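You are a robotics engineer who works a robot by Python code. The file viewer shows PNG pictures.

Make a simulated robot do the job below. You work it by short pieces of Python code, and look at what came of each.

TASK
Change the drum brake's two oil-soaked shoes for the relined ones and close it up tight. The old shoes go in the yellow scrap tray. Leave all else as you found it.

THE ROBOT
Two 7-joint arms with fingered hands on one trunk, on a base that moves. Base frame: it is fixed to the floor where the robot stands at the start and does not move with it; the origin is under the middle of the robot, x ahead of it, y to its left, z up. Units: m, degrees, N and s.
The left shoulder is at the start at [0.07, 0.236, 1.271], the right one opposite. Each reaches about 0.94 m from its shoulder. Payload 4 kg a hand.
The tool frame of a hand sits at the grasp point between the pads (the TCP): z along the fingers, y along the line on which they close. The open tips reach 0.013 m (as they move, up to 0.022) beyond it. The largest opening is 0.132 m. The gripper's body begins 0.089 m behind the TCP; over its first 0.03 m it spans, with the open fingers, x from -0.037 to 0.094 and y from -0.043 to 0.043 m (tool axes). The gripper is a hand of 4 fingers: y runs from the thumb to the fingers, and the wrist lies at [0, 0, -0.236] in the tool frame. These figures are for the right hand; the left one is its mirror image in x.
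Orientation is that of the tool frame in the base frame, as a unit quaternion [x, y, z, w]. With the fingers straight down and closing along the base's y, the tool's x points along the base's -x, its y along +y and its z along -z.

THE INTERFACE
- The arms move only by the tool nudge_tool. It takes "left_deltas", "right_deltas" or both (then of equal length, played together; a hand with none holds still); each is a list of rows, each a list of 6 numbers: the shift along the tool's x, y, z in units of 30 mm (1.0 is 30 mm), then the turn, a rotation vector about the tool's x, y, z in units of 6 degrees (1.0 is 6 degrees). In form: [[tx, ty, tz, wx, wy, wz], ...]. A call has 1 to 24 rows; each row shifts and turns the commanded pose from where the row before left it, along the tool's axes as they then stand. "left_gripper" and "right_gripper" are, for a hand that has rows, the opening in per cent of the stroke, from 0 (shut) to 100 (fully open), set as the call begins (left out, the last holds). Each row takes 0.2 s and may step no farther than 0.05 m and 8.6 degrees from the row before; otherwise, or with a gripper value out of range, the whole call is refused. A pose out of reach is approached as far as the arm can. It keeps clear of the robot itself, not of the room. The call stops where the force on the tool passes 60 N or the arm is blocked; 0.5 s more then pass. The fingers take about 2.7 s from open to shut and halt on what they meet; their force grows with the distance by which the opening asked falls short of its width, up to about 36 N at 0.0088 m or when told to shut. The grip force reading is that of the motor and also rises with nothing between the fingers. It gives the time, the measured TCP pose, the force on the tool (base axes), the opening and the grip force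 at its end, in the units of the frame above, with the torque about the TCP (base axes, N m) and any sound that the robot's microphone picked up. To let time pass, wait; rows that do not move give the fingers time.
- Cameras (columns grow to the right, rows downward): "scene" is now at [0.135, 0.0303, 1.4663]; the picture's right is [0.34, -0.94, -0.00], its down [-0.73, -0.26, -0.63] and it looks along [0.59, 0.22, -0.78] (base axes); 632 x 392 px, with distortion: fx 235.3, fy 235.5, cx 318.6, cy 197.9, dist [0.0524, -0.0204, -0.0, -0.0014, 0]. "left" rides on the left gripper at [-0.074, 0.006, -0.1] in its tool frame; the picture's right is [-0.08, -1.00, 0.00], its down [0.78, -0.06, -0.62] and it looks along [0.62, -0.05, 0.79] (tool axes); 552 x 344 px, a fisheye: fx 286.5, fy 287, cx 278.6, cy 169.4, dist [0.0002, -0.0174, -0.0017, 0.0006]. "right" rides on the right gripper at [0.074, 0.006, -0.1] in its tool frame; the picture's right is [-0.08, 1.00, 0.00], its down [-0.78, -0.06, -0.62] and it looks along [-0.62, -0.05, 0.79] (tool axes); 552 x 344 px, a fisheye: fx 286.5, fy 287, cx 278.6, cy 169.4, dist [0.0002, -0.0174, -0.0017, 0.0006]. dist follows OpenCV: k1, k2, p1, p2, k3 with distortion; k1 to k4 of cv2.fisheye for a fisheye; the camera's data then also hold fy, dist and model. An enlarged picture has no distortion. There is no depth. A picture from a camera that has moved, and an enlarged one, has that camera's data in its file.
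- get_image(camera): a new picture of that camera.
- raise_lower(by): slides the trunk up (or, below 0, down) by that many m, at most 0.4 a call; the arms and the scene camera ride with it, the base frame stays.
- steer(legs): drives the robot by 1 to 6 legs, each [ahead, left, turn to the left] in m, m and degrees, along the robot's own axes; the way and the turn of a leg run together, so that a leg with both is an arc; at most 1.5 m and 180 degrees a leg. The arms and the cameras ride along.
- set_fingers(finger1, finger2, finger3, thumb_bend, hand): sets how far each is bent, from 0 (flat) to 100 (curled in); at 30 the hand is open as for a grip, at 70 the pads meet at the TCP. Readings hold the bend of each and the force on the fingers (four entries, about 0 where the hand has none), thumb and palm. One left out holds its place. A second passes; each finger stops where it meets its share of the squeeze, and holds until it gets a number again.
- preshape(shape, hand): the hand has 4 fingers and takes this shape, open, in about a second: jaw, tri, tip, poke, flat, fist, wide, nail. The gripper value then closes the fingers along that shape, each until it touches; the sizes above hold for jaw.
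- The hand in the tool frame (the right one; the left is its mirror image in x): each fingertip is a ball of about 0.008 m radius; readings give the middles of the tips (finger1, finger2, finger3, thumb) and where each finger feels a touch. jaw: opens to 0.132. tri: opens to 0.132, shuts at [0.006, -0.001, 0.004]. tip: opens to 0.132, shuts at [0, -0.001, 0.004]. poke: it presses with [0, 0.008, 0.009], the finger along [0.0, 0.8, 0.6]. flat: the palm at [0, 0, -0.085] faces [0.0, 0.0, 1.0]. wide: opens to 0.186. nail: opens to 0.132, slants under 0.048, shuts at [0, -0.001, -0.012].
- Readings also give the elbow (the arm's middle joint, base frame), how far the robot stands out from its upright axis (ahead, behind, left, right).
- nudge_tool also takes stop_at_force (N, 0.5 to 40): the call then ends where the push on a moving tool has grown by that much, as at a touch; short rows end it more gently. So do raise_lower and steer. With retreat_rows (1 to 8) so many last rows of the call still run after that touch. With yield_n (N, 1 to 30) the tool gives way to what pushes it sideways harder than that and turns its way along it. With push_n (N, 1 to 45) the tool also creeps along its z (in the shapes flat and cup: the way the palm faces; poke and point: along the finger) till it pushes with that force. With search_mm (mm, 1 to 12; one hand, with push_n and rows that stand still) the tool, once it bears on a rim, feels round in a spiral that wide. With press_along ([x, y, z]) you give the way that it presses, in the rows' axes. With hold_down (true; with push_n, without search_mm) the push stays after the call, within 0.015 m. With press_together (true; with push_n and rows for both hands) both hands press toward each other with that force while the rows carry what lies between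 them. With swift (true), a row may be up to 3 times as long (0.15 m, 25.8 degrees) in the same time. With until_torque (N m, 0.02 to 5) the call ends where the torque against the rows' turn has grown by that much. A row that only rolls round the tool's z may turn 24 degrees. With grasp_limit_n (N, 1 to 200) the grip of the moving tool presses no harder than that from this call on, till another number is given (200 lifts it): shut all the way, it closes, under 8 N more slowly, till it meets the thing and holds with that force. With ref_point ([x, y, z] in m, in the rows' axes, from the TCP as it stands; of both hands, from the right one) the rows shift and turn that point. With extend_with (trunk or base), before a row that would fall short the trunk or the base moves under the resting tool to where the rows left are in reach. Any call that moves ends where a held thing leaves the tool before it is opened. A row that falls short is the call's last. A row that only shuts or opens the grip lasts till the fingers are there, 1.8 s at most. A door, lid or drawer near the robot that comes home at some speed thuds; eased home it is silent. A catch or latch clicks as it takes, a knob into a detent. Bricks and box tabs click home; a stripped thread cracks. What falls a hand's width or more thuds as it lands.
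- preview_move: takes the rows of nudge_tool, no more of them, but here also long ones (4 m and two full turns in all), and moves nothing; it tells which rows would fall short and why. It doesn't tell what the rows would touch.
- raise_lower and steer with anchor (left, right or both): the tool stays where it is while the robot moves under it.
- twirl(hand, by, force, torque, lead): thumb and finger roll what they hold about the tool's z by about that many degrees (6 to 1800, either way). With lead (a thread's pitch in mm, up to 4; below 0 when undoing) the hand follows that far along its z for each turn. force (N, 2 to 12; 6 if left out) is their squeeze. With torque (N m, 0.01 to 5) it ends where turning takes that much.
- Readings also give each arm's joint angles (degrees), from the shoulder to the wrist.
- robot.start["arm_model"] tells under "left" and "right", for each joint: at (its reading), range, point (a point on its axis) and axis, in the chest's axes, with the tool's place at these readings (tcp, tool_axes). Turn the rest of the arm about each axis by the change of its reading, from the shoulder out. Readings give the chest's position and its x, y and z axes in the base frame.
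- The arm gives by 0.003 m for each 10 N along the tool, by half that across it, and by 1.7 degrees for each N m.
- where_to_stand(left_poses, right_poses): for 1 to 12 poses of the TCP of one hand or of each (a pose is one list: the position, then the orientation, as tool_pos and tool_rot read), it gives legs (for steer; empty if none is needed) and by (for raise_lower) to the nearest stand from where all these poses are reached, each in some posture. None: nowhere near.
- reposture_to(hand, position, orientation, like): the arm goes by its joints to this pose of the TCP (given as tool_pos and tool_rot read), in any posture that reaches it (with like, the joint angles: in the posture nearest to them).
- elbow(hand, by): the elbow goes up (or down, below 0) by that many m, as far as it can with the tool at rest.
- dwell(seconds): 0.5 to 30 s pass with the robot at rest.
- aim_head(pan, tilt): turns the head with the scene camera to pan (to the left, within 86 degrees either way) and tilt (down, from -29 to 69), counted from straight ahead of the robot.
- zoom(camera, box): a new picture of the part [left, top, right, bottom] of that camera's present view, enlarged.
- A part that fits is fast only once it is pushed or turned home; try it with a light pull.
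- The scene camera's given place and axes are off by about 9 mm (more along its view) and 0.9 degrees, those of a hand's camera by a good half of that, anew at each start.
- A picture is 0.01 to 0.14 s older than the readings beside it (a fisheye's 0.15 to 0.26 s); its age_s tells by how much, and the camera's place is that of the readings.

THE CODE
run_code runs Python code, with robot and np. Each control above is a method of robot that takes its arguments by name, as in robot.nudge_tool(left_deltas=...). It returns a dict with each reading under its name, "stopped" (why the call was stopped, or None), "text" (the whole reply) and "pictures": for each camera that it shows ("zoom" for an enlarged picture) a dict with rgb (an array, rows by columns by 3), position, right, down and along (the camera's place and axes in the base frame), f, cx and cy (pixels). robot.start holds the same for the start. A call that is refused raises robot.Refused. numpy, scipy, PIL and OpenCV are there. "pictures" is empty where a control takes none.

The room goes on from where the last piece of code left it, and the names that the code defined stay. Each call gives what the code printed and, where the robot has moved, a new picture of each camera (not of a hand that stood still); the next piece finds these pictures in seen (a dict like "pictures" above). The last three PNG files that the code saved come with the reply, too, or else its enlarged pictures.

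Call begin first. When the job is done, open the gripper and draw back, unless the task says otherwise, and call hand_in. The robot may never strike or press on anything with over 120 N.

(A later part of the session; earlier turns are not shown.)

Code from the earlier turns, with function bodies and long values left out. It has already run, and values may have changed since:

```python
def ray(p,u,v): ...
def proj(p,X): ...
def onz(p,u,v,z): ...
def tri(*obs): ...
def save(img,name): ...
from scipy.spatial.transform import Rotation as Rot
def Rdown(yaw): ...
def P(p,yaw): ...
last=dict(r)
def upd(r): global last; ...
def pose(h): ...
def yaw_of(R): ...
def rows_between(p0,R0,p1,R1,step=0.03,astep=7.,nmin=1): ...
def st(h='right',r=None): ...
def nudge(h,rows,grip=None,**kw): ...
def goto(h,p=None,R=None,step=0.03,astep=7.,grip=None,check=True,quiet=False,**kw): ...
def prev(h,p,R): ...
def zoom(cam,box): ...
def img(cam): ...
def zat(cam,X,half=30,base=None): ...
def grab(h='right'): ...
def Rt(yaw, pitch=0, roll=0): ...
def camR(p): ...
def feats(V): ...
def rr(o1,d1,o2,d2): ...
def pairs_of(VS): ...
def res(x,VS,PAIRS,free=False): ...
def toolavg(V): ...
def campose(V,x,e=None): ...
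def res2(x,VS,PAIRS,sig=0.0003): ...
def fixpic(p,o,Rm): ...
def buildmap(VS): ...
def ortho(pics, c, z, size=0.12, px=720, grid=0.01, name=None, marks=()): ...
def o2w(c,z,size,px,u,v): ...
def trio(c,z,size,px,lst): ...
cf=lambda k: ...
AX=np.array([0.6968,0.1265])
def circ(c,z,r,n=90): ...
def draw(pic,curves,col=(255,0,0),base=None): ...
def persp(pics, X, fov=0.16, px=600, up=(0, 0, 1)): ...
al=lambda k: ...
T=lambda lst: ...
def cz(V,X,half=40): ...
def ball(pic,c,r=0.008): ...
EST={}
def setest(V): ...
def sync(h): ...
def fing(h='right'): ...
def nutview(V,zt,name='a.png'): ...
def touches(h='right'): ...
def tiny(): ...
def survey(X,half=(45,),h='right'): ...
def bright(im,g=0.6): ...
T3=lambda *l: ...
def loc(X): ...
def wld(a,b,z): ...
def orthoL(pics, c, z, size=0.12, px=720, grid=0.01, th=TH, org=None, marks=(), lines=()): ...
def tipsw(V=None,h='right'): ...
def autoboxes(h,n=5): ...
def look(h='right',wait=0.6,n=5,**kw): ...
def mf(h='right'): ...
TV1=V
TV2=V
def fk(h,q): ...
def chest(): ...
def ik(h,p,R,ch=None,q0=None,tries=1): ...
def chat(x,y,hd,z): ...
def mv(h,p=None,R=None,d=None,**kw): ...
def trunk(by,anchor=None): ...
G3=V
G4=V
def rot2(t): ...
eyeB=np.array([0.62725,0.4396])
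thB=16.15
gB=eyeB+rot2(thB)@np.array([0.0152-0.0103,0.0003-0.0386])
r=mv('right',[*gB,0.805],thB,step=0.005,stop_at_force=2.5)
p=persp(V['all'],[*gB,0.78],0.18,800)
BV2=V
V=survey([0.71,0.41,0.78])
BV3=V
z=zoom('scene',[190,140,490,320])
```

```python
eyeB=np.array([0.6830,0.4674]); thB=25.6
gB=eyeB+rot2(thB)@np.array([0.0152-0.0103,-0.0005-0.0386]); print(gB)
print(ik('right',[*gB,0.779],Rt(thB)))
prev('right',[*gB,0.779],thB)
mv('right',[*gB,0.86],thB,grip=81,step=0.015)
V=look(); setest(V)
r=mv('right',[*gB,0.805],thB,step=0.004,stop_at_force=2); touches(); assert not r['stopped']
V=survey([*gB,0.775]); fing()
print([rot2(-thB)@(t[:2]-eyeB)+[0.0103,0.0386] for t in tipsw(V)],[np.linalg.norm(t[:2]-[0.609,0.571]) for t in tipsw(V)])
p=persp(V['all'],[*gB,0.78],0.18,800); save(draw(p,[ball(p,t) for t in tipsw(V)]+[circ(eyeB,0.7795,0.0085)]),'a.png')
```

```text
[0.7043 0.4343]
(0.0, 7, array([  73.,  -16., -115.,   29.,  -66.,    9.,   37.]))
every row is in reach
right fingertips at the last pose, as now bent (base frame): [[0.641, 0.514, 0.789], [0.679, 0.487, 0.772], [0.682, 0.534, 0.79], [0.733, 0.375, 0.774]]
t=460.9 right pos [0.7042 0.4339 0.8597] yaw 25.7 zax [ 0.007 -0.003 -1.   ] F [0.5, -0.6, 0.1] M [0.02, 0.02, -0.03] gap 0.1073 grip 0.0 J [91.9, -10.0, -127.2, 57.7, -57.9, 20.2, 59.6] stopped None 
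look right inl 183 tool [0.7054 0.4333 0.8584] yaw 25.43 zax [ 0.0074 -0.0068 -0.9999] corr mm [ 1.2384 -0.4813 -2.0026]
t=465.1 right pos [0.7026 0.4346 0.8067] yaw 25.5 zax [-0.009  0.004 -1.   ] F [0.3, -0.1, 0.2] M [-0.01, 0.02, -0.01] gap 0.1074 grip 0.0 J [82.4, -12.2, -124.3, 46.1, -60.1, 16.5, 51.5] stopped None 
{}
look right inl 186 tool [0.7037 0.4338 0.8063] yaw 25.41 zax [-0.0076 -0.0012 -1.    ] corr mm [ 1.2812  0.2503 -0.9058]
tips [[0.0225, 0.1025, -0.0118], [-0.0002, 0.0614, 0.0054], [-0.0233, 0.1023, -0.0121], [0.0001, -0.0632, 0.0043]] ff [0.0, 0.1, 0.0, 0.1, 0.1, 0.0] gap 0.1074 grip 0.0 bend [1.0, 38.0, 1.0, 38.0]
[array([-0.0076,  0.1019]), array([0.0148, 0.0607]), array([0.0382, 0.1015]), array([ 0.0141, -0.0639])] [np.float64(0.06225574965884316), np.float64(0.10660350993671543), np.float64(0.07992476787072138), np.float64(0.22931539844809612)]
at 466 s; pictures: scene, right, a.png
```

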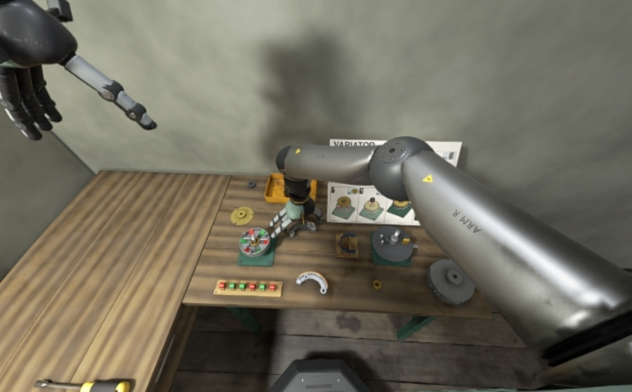

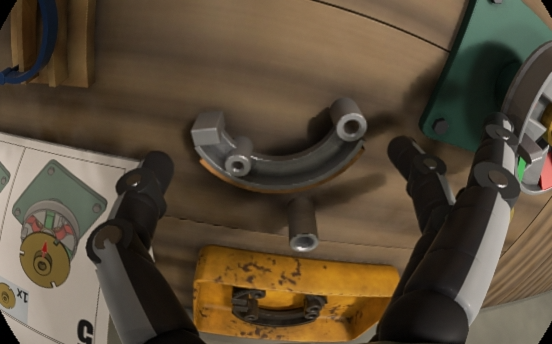

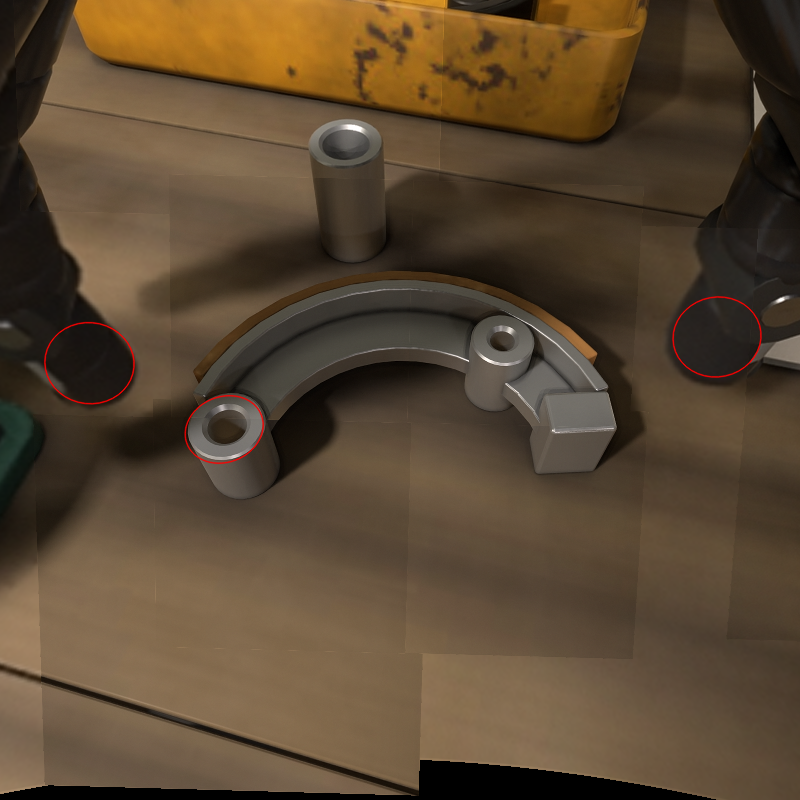

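```python
gB=eyeB+rot2(thB)@np.array([0.0152-0.0103,0.0003-0.0386])
r=mv('right',[*gB,0.7787],thB,step=0.002,stop_at_force=2); touches(); assert not r['stopped']
V=look(n=4); setest(V)
print([rot2(-thB)@(t[:2]-eyeB)+[0.0103,0.0386] for t in tipsw(V)])
e=(gB-V['lp'][:2]); print('err',e)
if np.linalg.norm(e)>0.0012: mv('right',[*gB,0.7787],thB)
mv('right',grip=0,hold=12,grasp_limit_n=20); fing(); touches()
V=survey([*gB,0.775]); HB=V; fing(); touches(); st()
p=persp(V['all'],[*gB,0.775],0.16,800); save(draw(p,[circ(eyeB,0.7795,0.0085)]),'a.png')
```

```text
t=469.0 right pos [0.7048 0.4349 0.7785] yaw 26.0 zax [ 0.003  0.005 -1.   ] F [0.6, 1.0, 0.4] M [-0.01, -0.01, 0.0] gap 0.1074 grip 0.1 J [78.6, -14.2, -126.7, 40.5, -57.9, 16.7, 49.6] stopped None 
{}
look right inl 58 tool [0.7069 0.4342 0.7781] yaw 25.75 zax [ 0.0036  0.0016 -1.    ] corr mm [ 1.9589 -1.0919 -0.9388]
[array([-0.0053,  0.1008]), array([0.0175, 0.0597]), array([0.0405, 0.1007]), array([ 0.0176, -0.0649])]
err [-0.0029  0.0008]
t=470.3 right pos [0.7008 0.4365 0.7812] yaw 26.0 zax [ 0.003  0.005 -1.   ] F [0.4, 0.8, 0.1] M [0.0, 0.01, 0.01] gap 0.1074 grip 0.1 J [78.9, -13.9, -126.0, 41.9, -58.1, 15.8, 50.3] stopped None 
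t=474.0 right pos [0.7006 0.4365 0.7809] yaw 26.0 zax [ 0.003  0.005 -1.   ] F [0.8, 0.9, 0.4] M [-0.01, 0.02, -0.02] gap 0.0923 grip 20.3 J [78.8, -13.9, -126.1, 41.9, -58.1, 15.9, 50.2] stopped None 
tips [[0.0224, 0.0778, 0.0046], [-0.0004, 0.0504, 0.0059], [-0.0233, 0.0764, 0.0036], [0.0, -0.054, 0.0042]] ff [0.1, 18.3, 0.0, 0.0, 18.7, 0.0] gap 0.0923 grip 20.3 bend [26.0, 45.0, 27.0, 40.0]
{'right_touch': [None, [0.0003, 0.0457, 0.0047], None, [-0.0017, -0.0502, 0.0037]]}
look right inl 79 tool [0.703  0.4356 0.7788] yaw 25.75 zax [ 0.0026  0.0021 -1.    ] corr mm [ 2.7777 -0.8095 -1.2645]
tips [[0.0224, 0.0778, 0.0046], [-0.0004, 0.0504, 0.0059], [-0.0233, 0.0764, 0.0036], [0.0, -0.054, 0.0042]] ff [0.0, 18.3, 0.0, 0.1, 18.9, 0.0] gap 0.0923 grip 20.5 bend [26.0, 45.0, 27.0, 40.0]
{'right_touch': [None, [0.0001, 0.0447, 0.0048], None, [-0.0001, -0.0497, 0.0046]]}
t=474.6 right pos [0.7006 0.4365 0.7809] yaw 26.0 zax [ 0.003  0.005 -1.   ] F [0.0, 0.7, 0.4] M [0.0, 0.03, 0.01] gap 0.0923 grip 20.5 J [78.8, -13.9, -126.1, 41.8, -58.1, 15.9, 50.2] stopped None
at 475 s; pictures: scene, right, a.png
```

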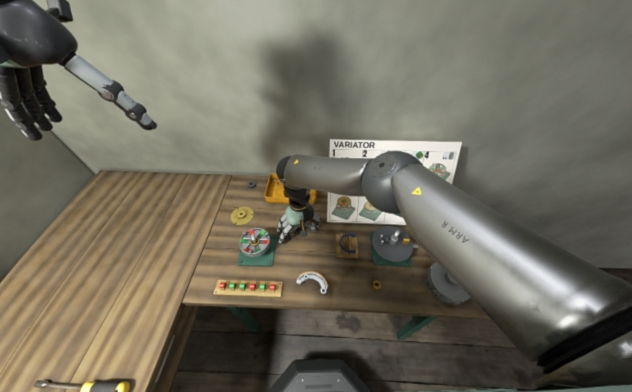

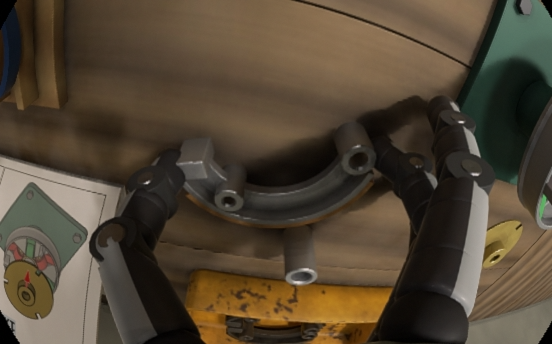

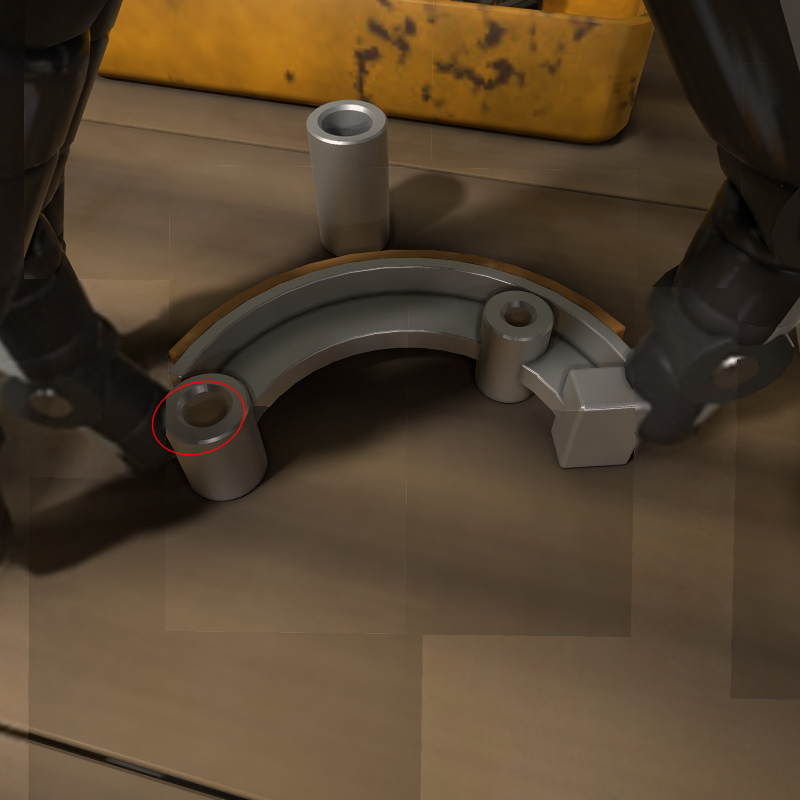

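```python
FLIP=np.diag([-1.,1.,-1.])
def toolpics(V):
    M=FLIP@V['lR'].as_matrix().T
    return [fixpic(p,M@(p['position']-V['lp']),M@np.stack([p['right'],p['down'],p['along']],1)) for p in V['all']]
save(bright(np.hstack([ortho(toolpics(v),[0.01,0],0.001,0.11,700,0.005) for v in (G3,HB)]),0.7),'a.png')
```

```text
at 475 s; pictures: a.png
```

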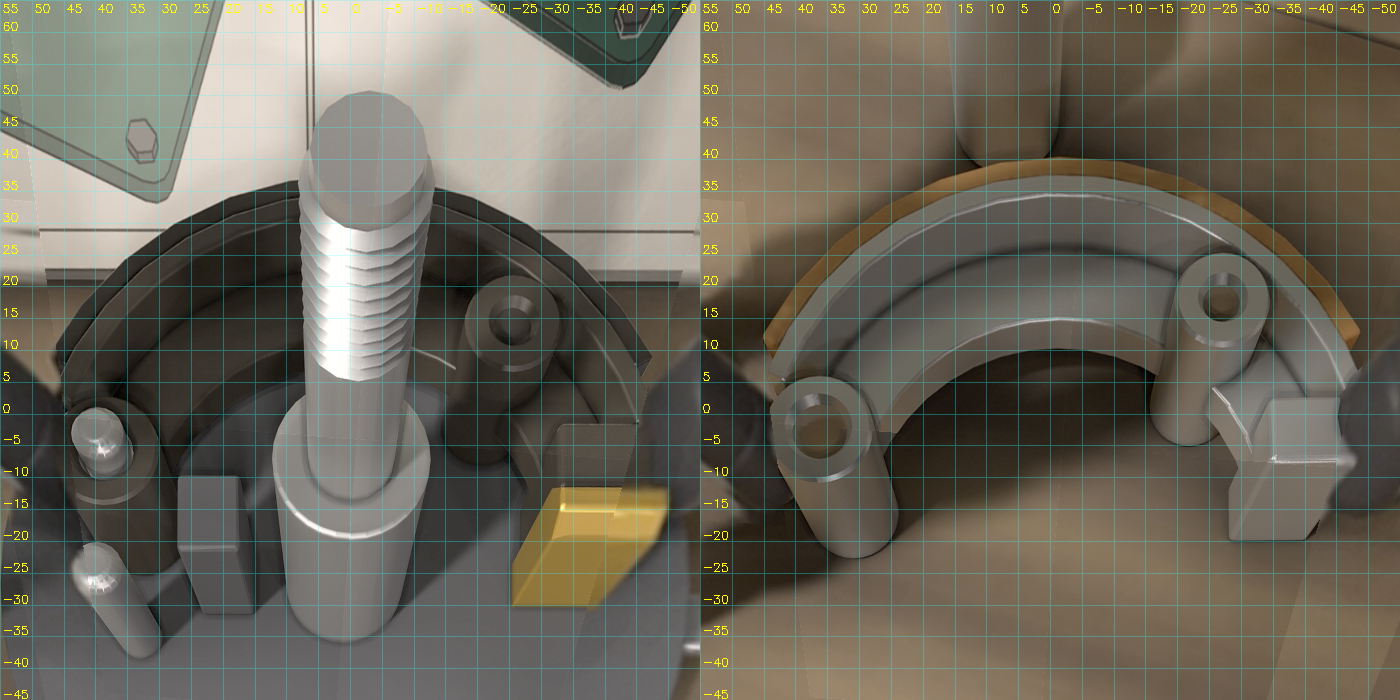

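```python
mv('right',grip=79,hold=8); fing()
R0=EST['right'][1]
mv('right',d=R0.apply([-0.0037,-0.0008,0.0005]),hold=1)
mv('right',grip=0,hold=12,grasp_limit_n=20); fing(); touches()
V=survey([*gB,0.775]); HB=V; fing(); touches(); st()
save(bright(np.hstack([ortho(toolpics(v),[0.01,0],0.001,0.11,700,0.005) for v in (G3,HB)]),0.7),'a.png')
```

```text
t=477.4 right pos [0.7006 0.4365 0.781 ] yaw 26.0 zax [ 0.003  0.005 -1.   ] F [-0.2, 0.0, 0.7] M [0.0, -0.01, 0.03] gap 0.1035 grip 0.0 J [78.9, -13.9, -126.1, 41.9, -58.1, 15.9, 50.2] stopped None 
tips [[0.0232, 0.1012, -0.0117], [0.0001, 0.0602, 0.0053], [-0.0229, 0.1003, -0.0103], [-0.0005, -0.0608, 0.0037]] ff [0.1, 0.0, 0.0, 0.0, 0.0, 0.1] gap 0.1035 grip 0.0 bend [2.0, 39.0, 2.0, 39.0]
t=478.1 right pos [0.7055 0.4383 0.7788] yaw 26.0 zax [ 0.003  0.005 -1.   ] F [0.4, 1.0, -0.4] M [0.0, 0.02, 0.0] gap 0.1035 grip 0.1 J [78.4, -14.9, -126.9, 39.4, -58.1, 17.2, 49.4] stopped None 
t=481.6 right pos [0.7056 0.4383 0.7788] yaw 26.0 zax [ 0.003  0.007 -1.   ] F [0.5, -0.1, -0.8] M [0.01, 0.02, 0.0] gap 0.0937 grip 19.8 J [78.4, -14.9, -126.9, 39.4, -58.0, 17.2, 49.4] stopped None 
tips [[0.0235, 0.0789, 0.0032], [0.0, 0.051, 0.0054], [-0.0228, 0.0781, 0.0042], [0.0007, -0.0557, 0.0027]] ff [0.1, 20.8, 0.1, 0.1, 19.0, 0.0] gap 0.0937 grip 19.8 bend [26.0, 44.0, 26.0, 40.0]
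{'right_touch': [None, [0.0002, 0.0455, 0.0049], None, [-0.0003, -0.0488, 0.0027]]}
look right inl 71 tool [0.7071 0.4369 0.7781] yaw 25.74 zax [ 0.0042  0.0021 -1.    ] corr mm [ 1.4345 -1.0714 -0.7146]
tips [[0.0235, 0.0789, 0.0032], [0.0, 0.051, 0.0054], [-0.0228, 0.0781, 0.0042], [0.0007, -0.0557, 0.0027]] ff [0.0, 20.9, 0.0, 0.1, 18.9, 0.0] gap 0.0937 grip 20.2 bend [26.0, 44.0, 26.0, 40.0]
{'right_touch': [None, [0.0007, 0.0469, 0.005], None, [-0.0002, -0.049, 0.0033]]}
t=482.2 right pos [0.7056 0.4383 0.7788] yaw 26.0 zax [ 0.003  0.007 -1.   ] F [0.0, 0.8, -0.2] M [0.01, 0.0, 0.01] gap 0.0937 grip 20.2 J [78.4, -14.9, -126.9, 39.4, -58.0, 17.2, 49.4] stopped None
at 482 s; pictures: scene, right, a.png
```

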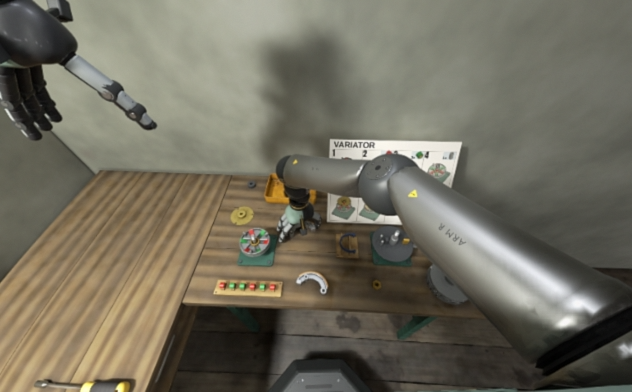

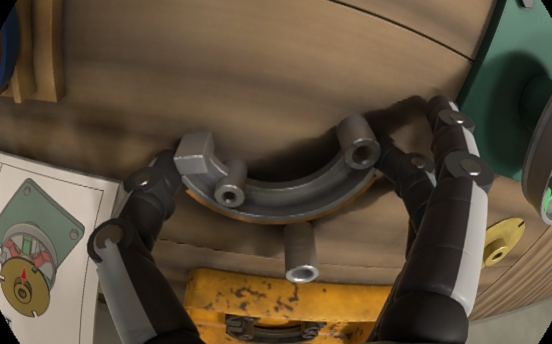

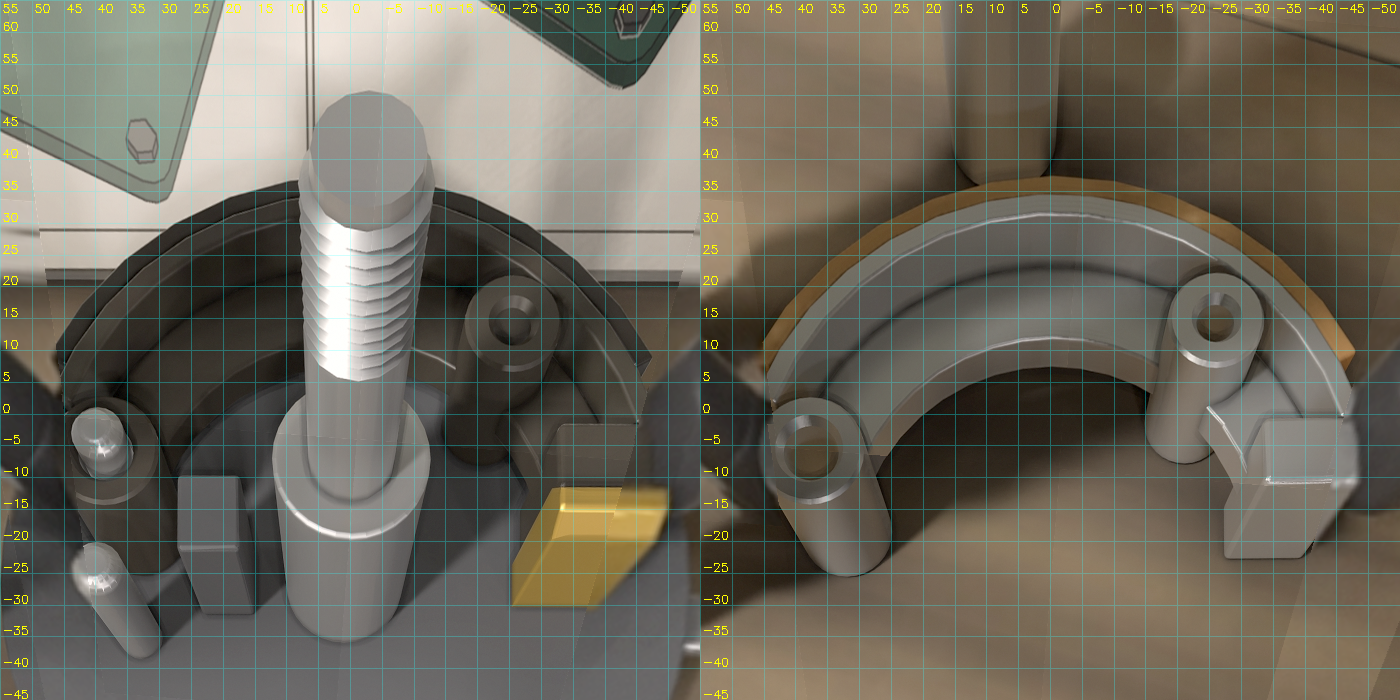

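```python
sync('right')
r=mv('right',d=[-0.002,-0.002,0.06],step=0.005,stop_at_force=4); assert not r['stopped']
mv('right',[0.70,0.40,0.92],20,step=0.02)
def tcp_for(pin,eye_t,yaw): return pin[:2]-rot2(yaw)@np.array(eye_t)
PINF=wld(0.0104,0.0386,0); PINN=wld(-0.0103,0.0387,0)
eyeT=[-0.0054,0.0378]; yawF=9.0
t=tcp_for(PINF,eyeT,yawF); print(t)
mv('right',[*t,0.92],yawF,step=0.025)
V=look(); setest(V)
r=mv('right',[*t,0.853],yawF,step=0.008,stop_at_force=3); assert not r['stopped']
V=survey(wld(0.015,0,0.835)); fing()
save(bright(np.hstack([ortho(toolpics(v),[0.01,0],0.001,0.11,700,0.005) for v in (G4,V)]),0.7),'a.png')
```

```text
t=485.2 right pos [0.7013 0.4359 0.8365] yaw 26.0 zax [-0.005  0.005 -1.   ] F [0.5, -0.3, -0.2] M [0.0, 0.03, -0.01] gap 0.0937 grip 20.1 J [85.7, -9.9, -120.5, 51.5, -63.1, 14.7, 52.3] stopped None 
t=486.7 right pos [0.6986 0.3999 0.9201] yaw 19.9 zax [-0.011  0.002 -1.   ] F [0.8, 0.7, -0.6] M [-0.02, -0.01, -0.02] gap 0.0937 grip 19.9 J [94.0, 1.0, -112.0, 68.8, -70.6, 11.9, 61.3] stopped None 
[0.7127 0.1297]
t=489.9 right pos [0.7118 0.1303 0.9192] yaw 8.9 zax [-0.008 -0.001 -1.   ] F [0.0, -0.4, -1.5] M [0.01, 0.02, 0.04] gap 0.0937 grip 20.3 J [96.1, 42.1, -113.0, 97.7, -70.9, 2.3, 58.3] stopped None 
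look right inl 877 tool [0.7112 0.1308 0.9198] yaw 8.85 zax [-0.0086 -0.002  -1.    ] corr mm [-0.4609  0.1969  0.3256]
t=493.6 right pos [0.7093 0.129  0.8538] yaw 8.8 zax [ 0.006  0.    -1.   ] F [0.3, -0.2, -0.6] M [0.0, 0.01, 0.0] gap 0.0937 grip 20.6 J [91.1, 40.4, -116.8, 94.6, -63.6, -1.6, 57.0] stopped None 
look right inl 626 tool [0.7097 0.1306 0.8543] yaw 8.74 zax [ 0.0061 -0.0009 -1.    ] corr mm [0.0589 0.8949 0.0136]
tips [[0.0235, 0.0789, 0.0032], [0.0004, 0.0502, 0.0054], [-0.0228, 0.0781, 0.0042], [-0.0002, -0.0554, 0.0028]] ff [0.1, 20.7, 0.0, 0.0, 18.7, 0.1] gap 0.0937 grip 19.8 bend [26.0, 44.0, 26.0, 40.0]
at 494 s; pictures: scene, right, a.png
```

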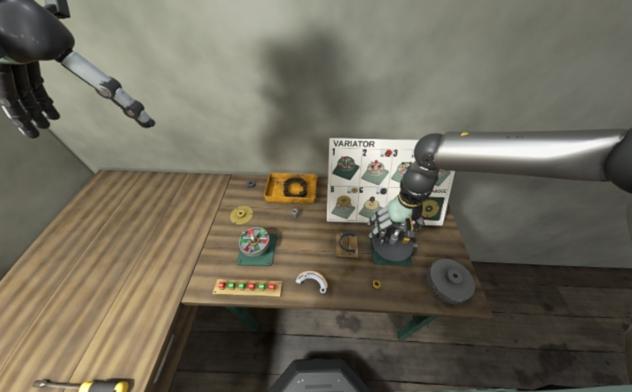

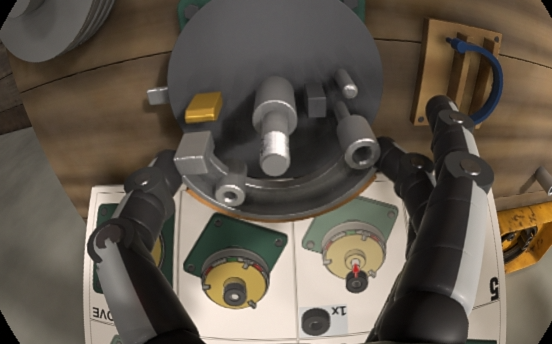

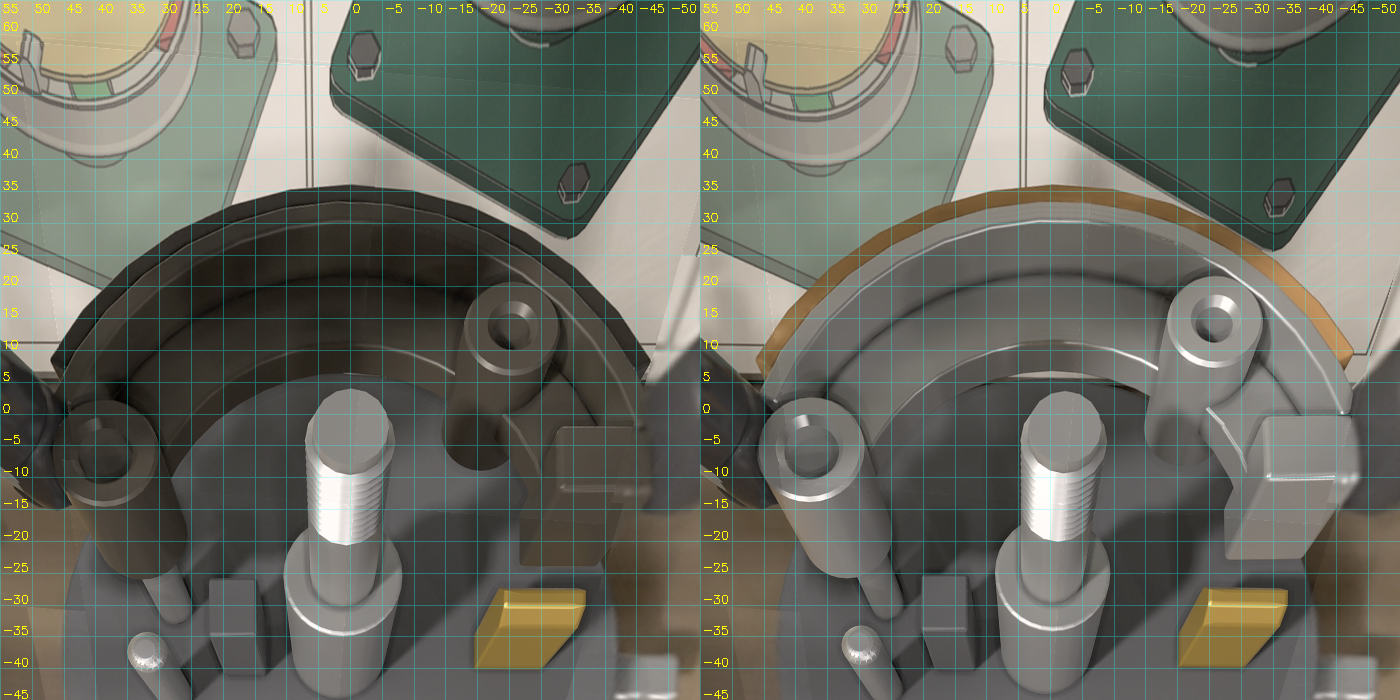

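```python
def servo(p,R,tol=0.0005,atol=0.5,n=4,gain=0.9,h='right',lookn=4):
    if not isinstance(R,Rot): R=Rdown(R)
    for k in range(n):
        p0,R0=EST[h]; e=np.array(p)-p0; ea=np.degrees((R*R0.inv()).magnitude())
        if np.linalg.norm(e[:2])<tol and abs(e[2])<2*tol+0.0003 and ea<atol: break
        Rg=R if ea>atol*0.8 else R0
        mv(h,p0+gain*e,Rg,quiet=True,step=0.004)
        V=look(h,n=lookn); setest(V)
    p0,R0=EST[h]; print('servo err mm',(np.array(p)-p0)*1000,'deg',np.degrees((R*R0.inv()).as_rotvec()),'F',mf(h))
yawF=8.8; t=tcp_for(PINF,eyeT,yawF)
servo([*t,0.8505],Rt(yawF,-1.2))
V=survey(wld(0.015,0,0.835)); fing()
def toolpt(V,a,b,z): return V['lp']+V['lR'].apply([-a,b,-z])
print('eye bottom',loc(toolpt(V,-0.0058,0.0378,-0.0213)),'pin',loc(PINF))
p=persp(V['all'],wld(0.01,0.0,0.83),0.13,900); save(bright(draw(p,[circ(PINF,0.7995,0.004)]),0.8),'a.png')
```

```text
look right inl 572 tool [0.7132 0.1293 0.8516] yaw 8.67 zax [ 0.0174  0.     -0.9998] corr mm [-1.4817  0.0342 -0.1516]
look right inl 621 tool [0.7133 0.1294 0.85  ] yaw 8.86 zax [ 0.0176  0.0022 -0.9998] corr mm [-1.0038  0.8591  0.3677]
look right inl 581 tool [0.7133 0.1299 0.8501] yaw 8.65 zax [ 0.0173 -0.0001 -0.9999] corr mm [-1.0047  1.356   0.4446]
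look right inl 608 tool [0.7133 0.1294 0.85  ] yaw 8.86 zax [ 0.0175  0.0023 -0.9998] corr mm [-0.9832  0.871   0.3792]
servo err mm [-0.7259  0.2992  0.5022] deg [ 0.0542 -0.1801 -0.0603] F [-0.03  0.17 -0.83]
look right inl 663 tool [0.7133 0.1294 0.8501] yaw 8.87 zax [ 0.0171  0.0024 -0.9999] corr mm [-0.9872  0.8503  0.4342]
tips [[0.0235, 0.0789, 0.0032], [0.0004, 0.0502, 0.0054], [-0.0228, 0.0781, 0.0042], [-0.0002, -0.0554, 0.0028]] ff [0.1, 20.8, 0.0, 0.0, 18.7, 0.0] gap 0.0937 grip 20.2 bend [26.0, 44.0, 26.0, 40.0]
eye bottom [0.011  0.0382 0.8286] pin [0.0104 0.0386 0.    ]
at 499 s; pictures: scene, right, a.png
```

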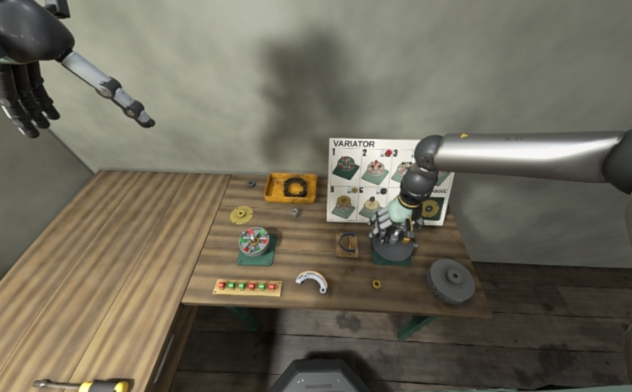

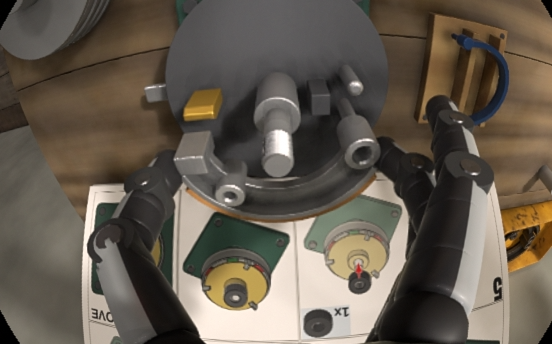

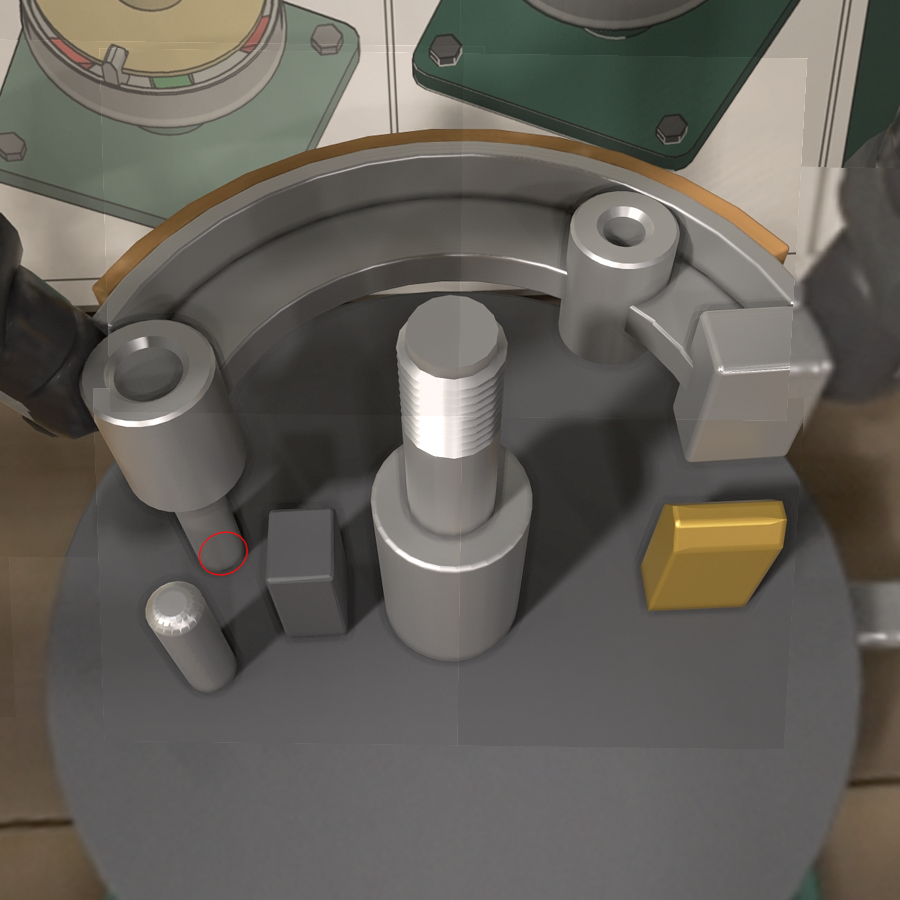

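```python
def descend(dz,n,step=0.001,fstop=4,lat=(0,0)):
    for k in range(n):
        r=mv('right',d=[lat[0] if k==0 else 0,lat[1] if k==0 else 0,-dz],step=step,hold=2,quiet=True,stop_at_force=fstop)
        print(k,r['right_tool_pos'],mf(),r['right_moment'],r.get('sound'),'STOP' if r['stopped'] else '')
        if r['stopped'] or abs(mf()).max()>fstop+1: break
    return r
r=descend(0.006,4,lat=(-0.0006,0.0002))
V=survey(wld(0.015,0,0.825)); fing()
p=persp(V['all'],wld(0.01,0.0,0.82),0.13,900); save(bright(p['rgb'],0.8),'a.png')
```

```text
0 [0.7127, 0.1301, 0.8455] [ 0.67 -0.12  0.61] [0.07, 0.01, -0.04] None 
1 [0.7131, 0.1298, 0.8367] [ 0.98  0.3  -0.99] [0.0, 0.0, -0.07] None 
2 [0.7112, 0.1284, 0.8319] [2.45 1.11 0.18] [0.02, -0.01, -0.13] None 
3 [0.7124, 0.1293, 0.8244] [ 2.88 -0.9  -0.43] [0.03, -0.02, -0.12] None 
look right inl 535 tool [0.7121 0.1299 0.8255] yaw 8.68 zax [ 0.0201  0.0025 -0.9998] corr mm [-0.4317  0.2892 -0.2041]
tips [[0.0235, 0.0789, 0.0032], [-0.0004, 0.0498, 0.0051], [-0.0228, 0.0781, 0.0042], [0.0007, -0.055, 0.0045]] ff [0.1, 20.1, 0.1, 0.0, 19.6, 0.1] gap 0.0936 grip 20.4 bend [26.0, 44.0, 26.0, 40.0]
at 508 s; pictures: scene, right, a.png
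```

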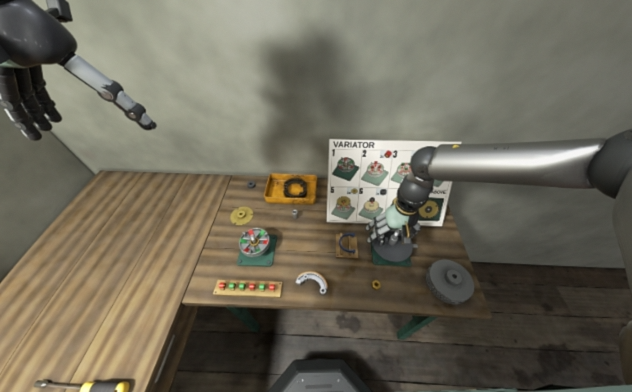

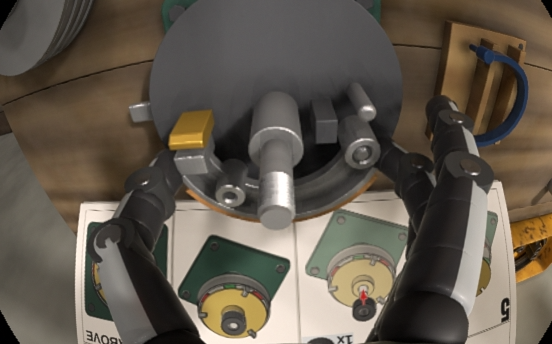

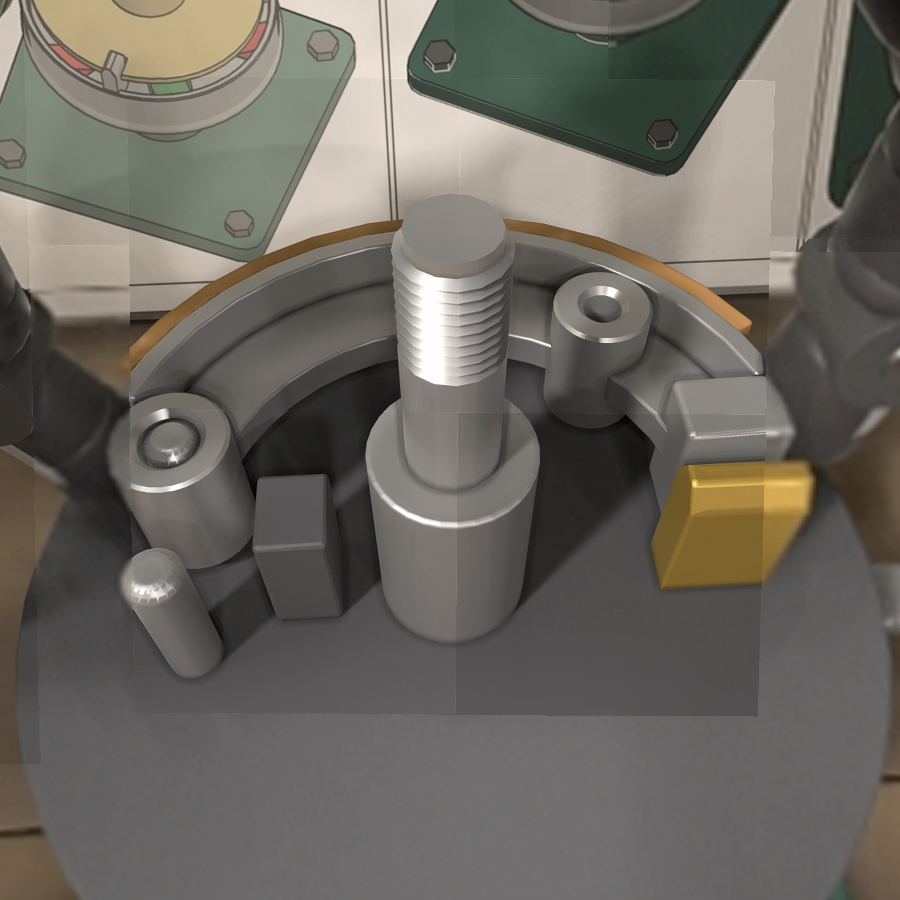

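```python
mv('right',d=[0.0008,0,0],hold=2)
r=mv('right',d=[0,0,-0.009],step=0.001,stop_at_force=4); print(r['text'][-200:])
r=nudge('right',[[0]*6]*5,push_n=5); st(); sync('right')
V=survey(wld(0.015,0,0.825)); fing(); st()
save(bright(orthoL(V['all'],[0.015,0],0.8216,0.12,900,0.005,marks=[(0.0305,-0.0255),(0.0104,0.0386,0.0085),(0,0,0.0545)]),0.8),'a.png')
```

```text
t=508.5 right pos [0.7127 0.1293 0.8243] yaw 8.8 zax [ 0.02   0.002 -1.   ] F [0.4, 0.3, -1.1] M [0.02, -0.01, -0.02] gap 0.0936 grip 19.8 J [88.3, 38.9, -119.1, 91.6, -59.2, -3.1, 55.9] stopped None 
t=510.5 right pos [0.7141 0.1289 0.82  ] yaw 8.9 zax [ 0.018  0.005 -1.   ] F [0.7, 0.2, 0.4] M [0.06, 0.03, -0.01] gap 0.0936 grip 20.0 J [87.8, 38.8, -119.1, 91.0, -58.7, -3.2, 55.3] stopped stopped in row 7 (right hand): the force on the tool changed by as much as was asked; the commanded pose now lies on the row's line, as far along as the tool got 
09, 1.0]]
head pan, tilt: [-2.0, 52.1]
stopped in row 7 (right hand): the force on the tool changed by as much as was asked; the commanded pose now lies on the row's line, as far along as the tool got
t=511.6 right pos [0.7141 0.1288 0.8196] yaw 8.9 zax [ 0.018  0.005 -1.   ] F [0.2, -1.1, 3.5] M [0.08, 0.01, -0.01] gap 0.0936 grip 19.9 J [87.7, 38.8, -119.1, 90.9, -58.6, -3.2, 55.2] stopped None 
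look right inl 450 tool [0.713  0.1293 0.8206] yaw 8.88 zax [ 0.0196  0.0058 -0.9998] corr mm [-1.1322 -0.1209  0.6814]
tips [[0.0235, 0.0789, 0.0032], [-0.0004, 0.0498, 0.0051], [-0.0228, 0.0781, 0.0042], [0.0007, -0.055, 0.0045]] ff [0.1, 21.1, 0.1, 0.0, 18.6, 0.1] gap 0.0936 grip 20.1 bend [26.0, 44.0, 26.0, 40.0]
t=512.2 right pos [0.7141 0.1288 0.8196] yaw 8.9 zax [ 0.018  0.005 -1.   ] F [-0.5, -0.2, 3.4] M [0.14, 0.01, 0.02] gap 0.0936 grip 20.1 J [87.7, 38.8, -119.1, 90.9, -58.6, -3.2, 55.2] stopped None
at 512 s; pictures: scene, right, a.png
```

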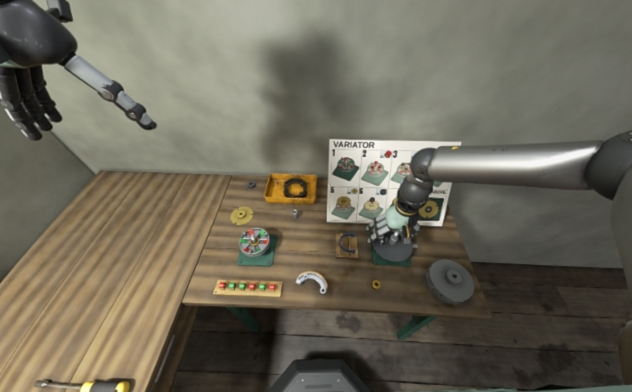

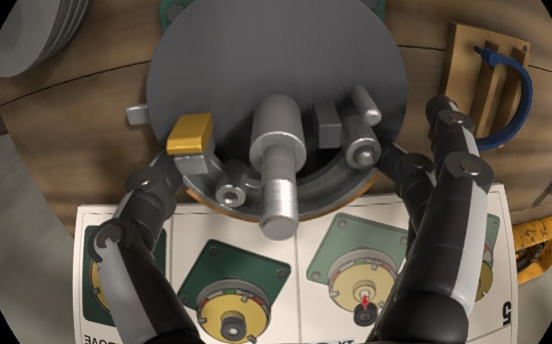

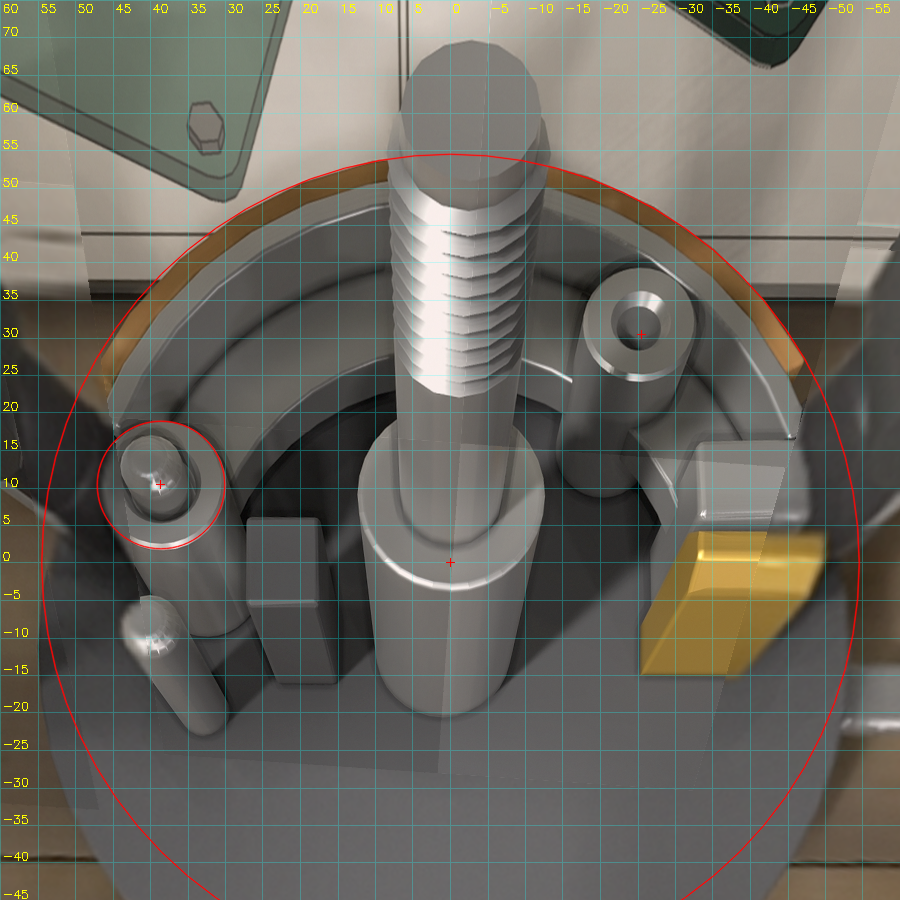

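```python
mv('right',d=[0,0,0.0008],hold=1)
r=nudge('right',[[0,0,0,0,0,0.5/6]]*3+[[0]*6]*2,ref_point=[0.0054,0.0378,0]); st(); sync('right')
V=survey(wld(0.015,0,0.825)); fing(); st()
save(bright(orthoL(V['all'],[0.015,0],0.8216,0.12,900,0.005,marks=[(0.0305,-0.0255),(0.0104,0.0386,0.0085),(0,0,0.0545)]),0.8),'a.png')
```

```text
t=512.7 right pos [0.7141 0.1288 0.8196] yaw 8.9 zax [ 0.016  0.005 -1.   ] F [-0.4, -1.0, 2.3] M [0.12, 0.02, -0.01] gap 0.0936 grip 20.5 J [87.7, 38.8, -119.1, 90.9, -58.6, -3.2, 55.2] stopped None 
t=513.8 right pos [0.7132 0.1284 0.8203] yaw 7.3 zax [ 0.019  0.009 -1.   ] F [1.2, 0.9, 3.8] M [-0.01, -0.01, 0.04] gap 0.0936 grip 20.1 J [87.5, 39.2, -118.7, 91.3, -58.6, -3.5, 56.6] stopped None 
look right inl 420 tool [0.7121 0.1288 0.8206] yaw 7.37 zax [ 0.0208  0.009  -0.9997] corr mm [-0.7284 -0.2644  0.169 ]
tips [[0.0235, 0.0789, 0.0032], [-0.0004, 0.0498, 0.0051], [-0.0228, 0.0781, 0.0042], [0.0007, -0.055, 0.0045]] ff [0.0, 21.5, 0.0, 0.0, 17.7, 0.0] gap 0.0936 grip 19.5 bend [26.0, 44.0, 26.0, 40.0]
t=514.4 right pos [0.7132 0.1284 0.8203] yaw 7.3 zax [ 0.019  0.009 -1.   ] F [2.5, -0.4, 4.9] M [-0.01, -0.02, 0.05] gap 0.0936 grip 19.5 J [87.5, 39.2, -118.7, 91.3, -58.6, -3.5, 56.6] stopped None
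at 514 s; pictures: scene, a.png
```

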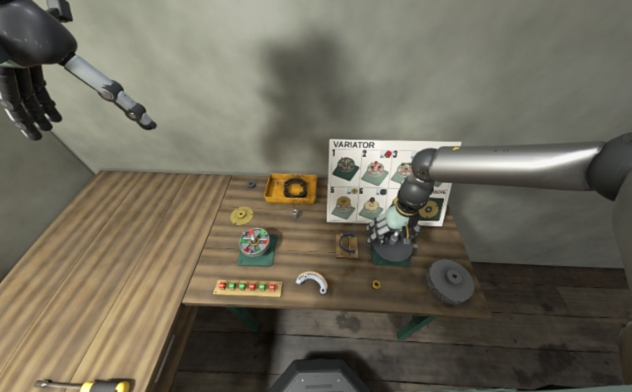

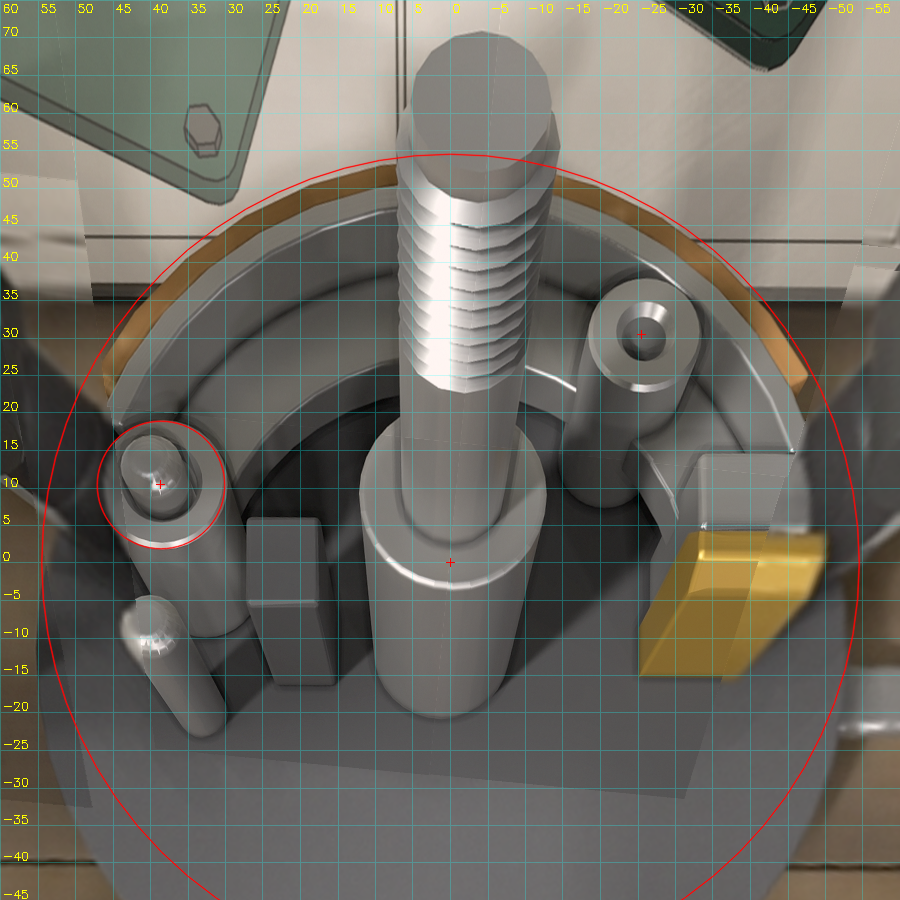

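```python
mv('right',d=[0.0003,0,0.0008],hold=1)
mv('right',grip=81,hold=8); fing(); touches()
r=mv('right',d=[0,0,0.03],step=0.005,stop_at_force=3); assert not r['stopped']
mv('right',d=[-0.02,0,0.075],R=Rt(8.4,10),step=0.015)
V=survey([*AX,0.82])
save(bright(orthoL(V['all'],[0.0,0],0.8216,0.12,700,0.005,marks=[(0.0305,-0.0255),(0.0104,0.0386,0.0085),(0,0,0.0545)]),0.8),'b.png')
mv('right',[0.56,0.33,0.91],Rt(8.4,15))
mv('right',[0.53,0.365,0.89],Rt(8.4,15))
V=survey([0.53,0.365,0.78]); AV=V
save(bright(ortho(V['all'],[0.53,0.365],0.7795,0.12,960,0.005),1),'a.png')
```

```text
t=514.9 right pos [0.7131 0.1282 0.8204] yaw 7.3 zax [ 0.019  0.009 -1.   ] F [0.8, 2.0, 2.8] M [-0.02, -0.04, -0.03] gap 0.0934 grip 20.1 J [87.5, 39.3, -118.7, 91.4, -58.6, -3.5, 56.6] stopped None 
t=518.4 right pos [0.713  0.1282 0.8206] yaw 7.3 zax [ 0.017  0.009 -1.   ] F [-0.2, 0.3, 0.1] M [0.0, 0.01, 0.02] gap 0.108 grip 0.0 J [87.5, 39.2, -118.7, 91.3, -58.7, -3.4, 56.6] stopped None 
tips [[0.0226, 0.1017, -0.0113], [0.0001, 0.0609, 0.0043], [-0.0224, 0.1027, -0.0118], [-0.0001, -0.0633, 0.0038]] ff [0.0, 0.0, 0.0, 0.0, 0.0, 0.0] gap 0.108 grip 0.0 bend [1.0, 38.0, 2.0, 37.0]
{}
t=520.5 right pos [0.7129 0.1279 0.8509] yaw 7.3 zax [ 0.017  0.009 -1.   ] F [0.2, 0.5, 0.7] M [-0.03, 0.01, 0.03] gap 0.108 grip 0.0 J [90.4, 40.8, -117.2, 94.2, -62.0, -2.5, 57.8] stopped None 
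t=522.1 right pos [0.6942 0.1276 0.9252] yaw 8.3 zax [-0.178 -0.031 -0.984] F [-1.0, -0.5, 0.2] M [-0.01, 0.0, 0.0] gap 0.108 grip 0.1 J [99.6, 37.1, -118.9, 91.9, -72.4, 15.3, 57.0] stopped None 
look right inl 877 tool [0.6938 0.1286 0.9255] yaw 8.35 zax [-0.1775 -0.0313 -0.9836] corr mm [-0.6532  0.4395 -0.2818]
t=525.0 right pos [0.5582 0.3272 0.9101] yaw 8.8 zax [-0.252 -0.039 -0.967] F [-0.3, 0.6, -0.3] M [0.01, 0.0, -0.01] gap 0.108 grip 0.1 J [94.2, 13.0, -112.0, 97.4, -69.2, 16.0, 87.2] stopped None 
t=525.8 right pos [0.5289 0.365  0.8898] yaw 8.8 zax [-0.252 -0.039 -0.967] F [0.2, -0.1, -0.2] M [-0.01, 0.01, 0.03] gap 0.108 grip 0.1 J [91.4, 7.0, -112.1, 95.3, -67.6, 14.0, 91.4] stopped None 
look right inl 172 tool [0.5296 0.3647 0.89  ] yaw 8.65 zax [-0.2524 -0.0379 -0.9669] corr mm [ 0.2382 -0.0373  0.5425]
at 526 s; pictures: scene, right, b.png, a.png
```

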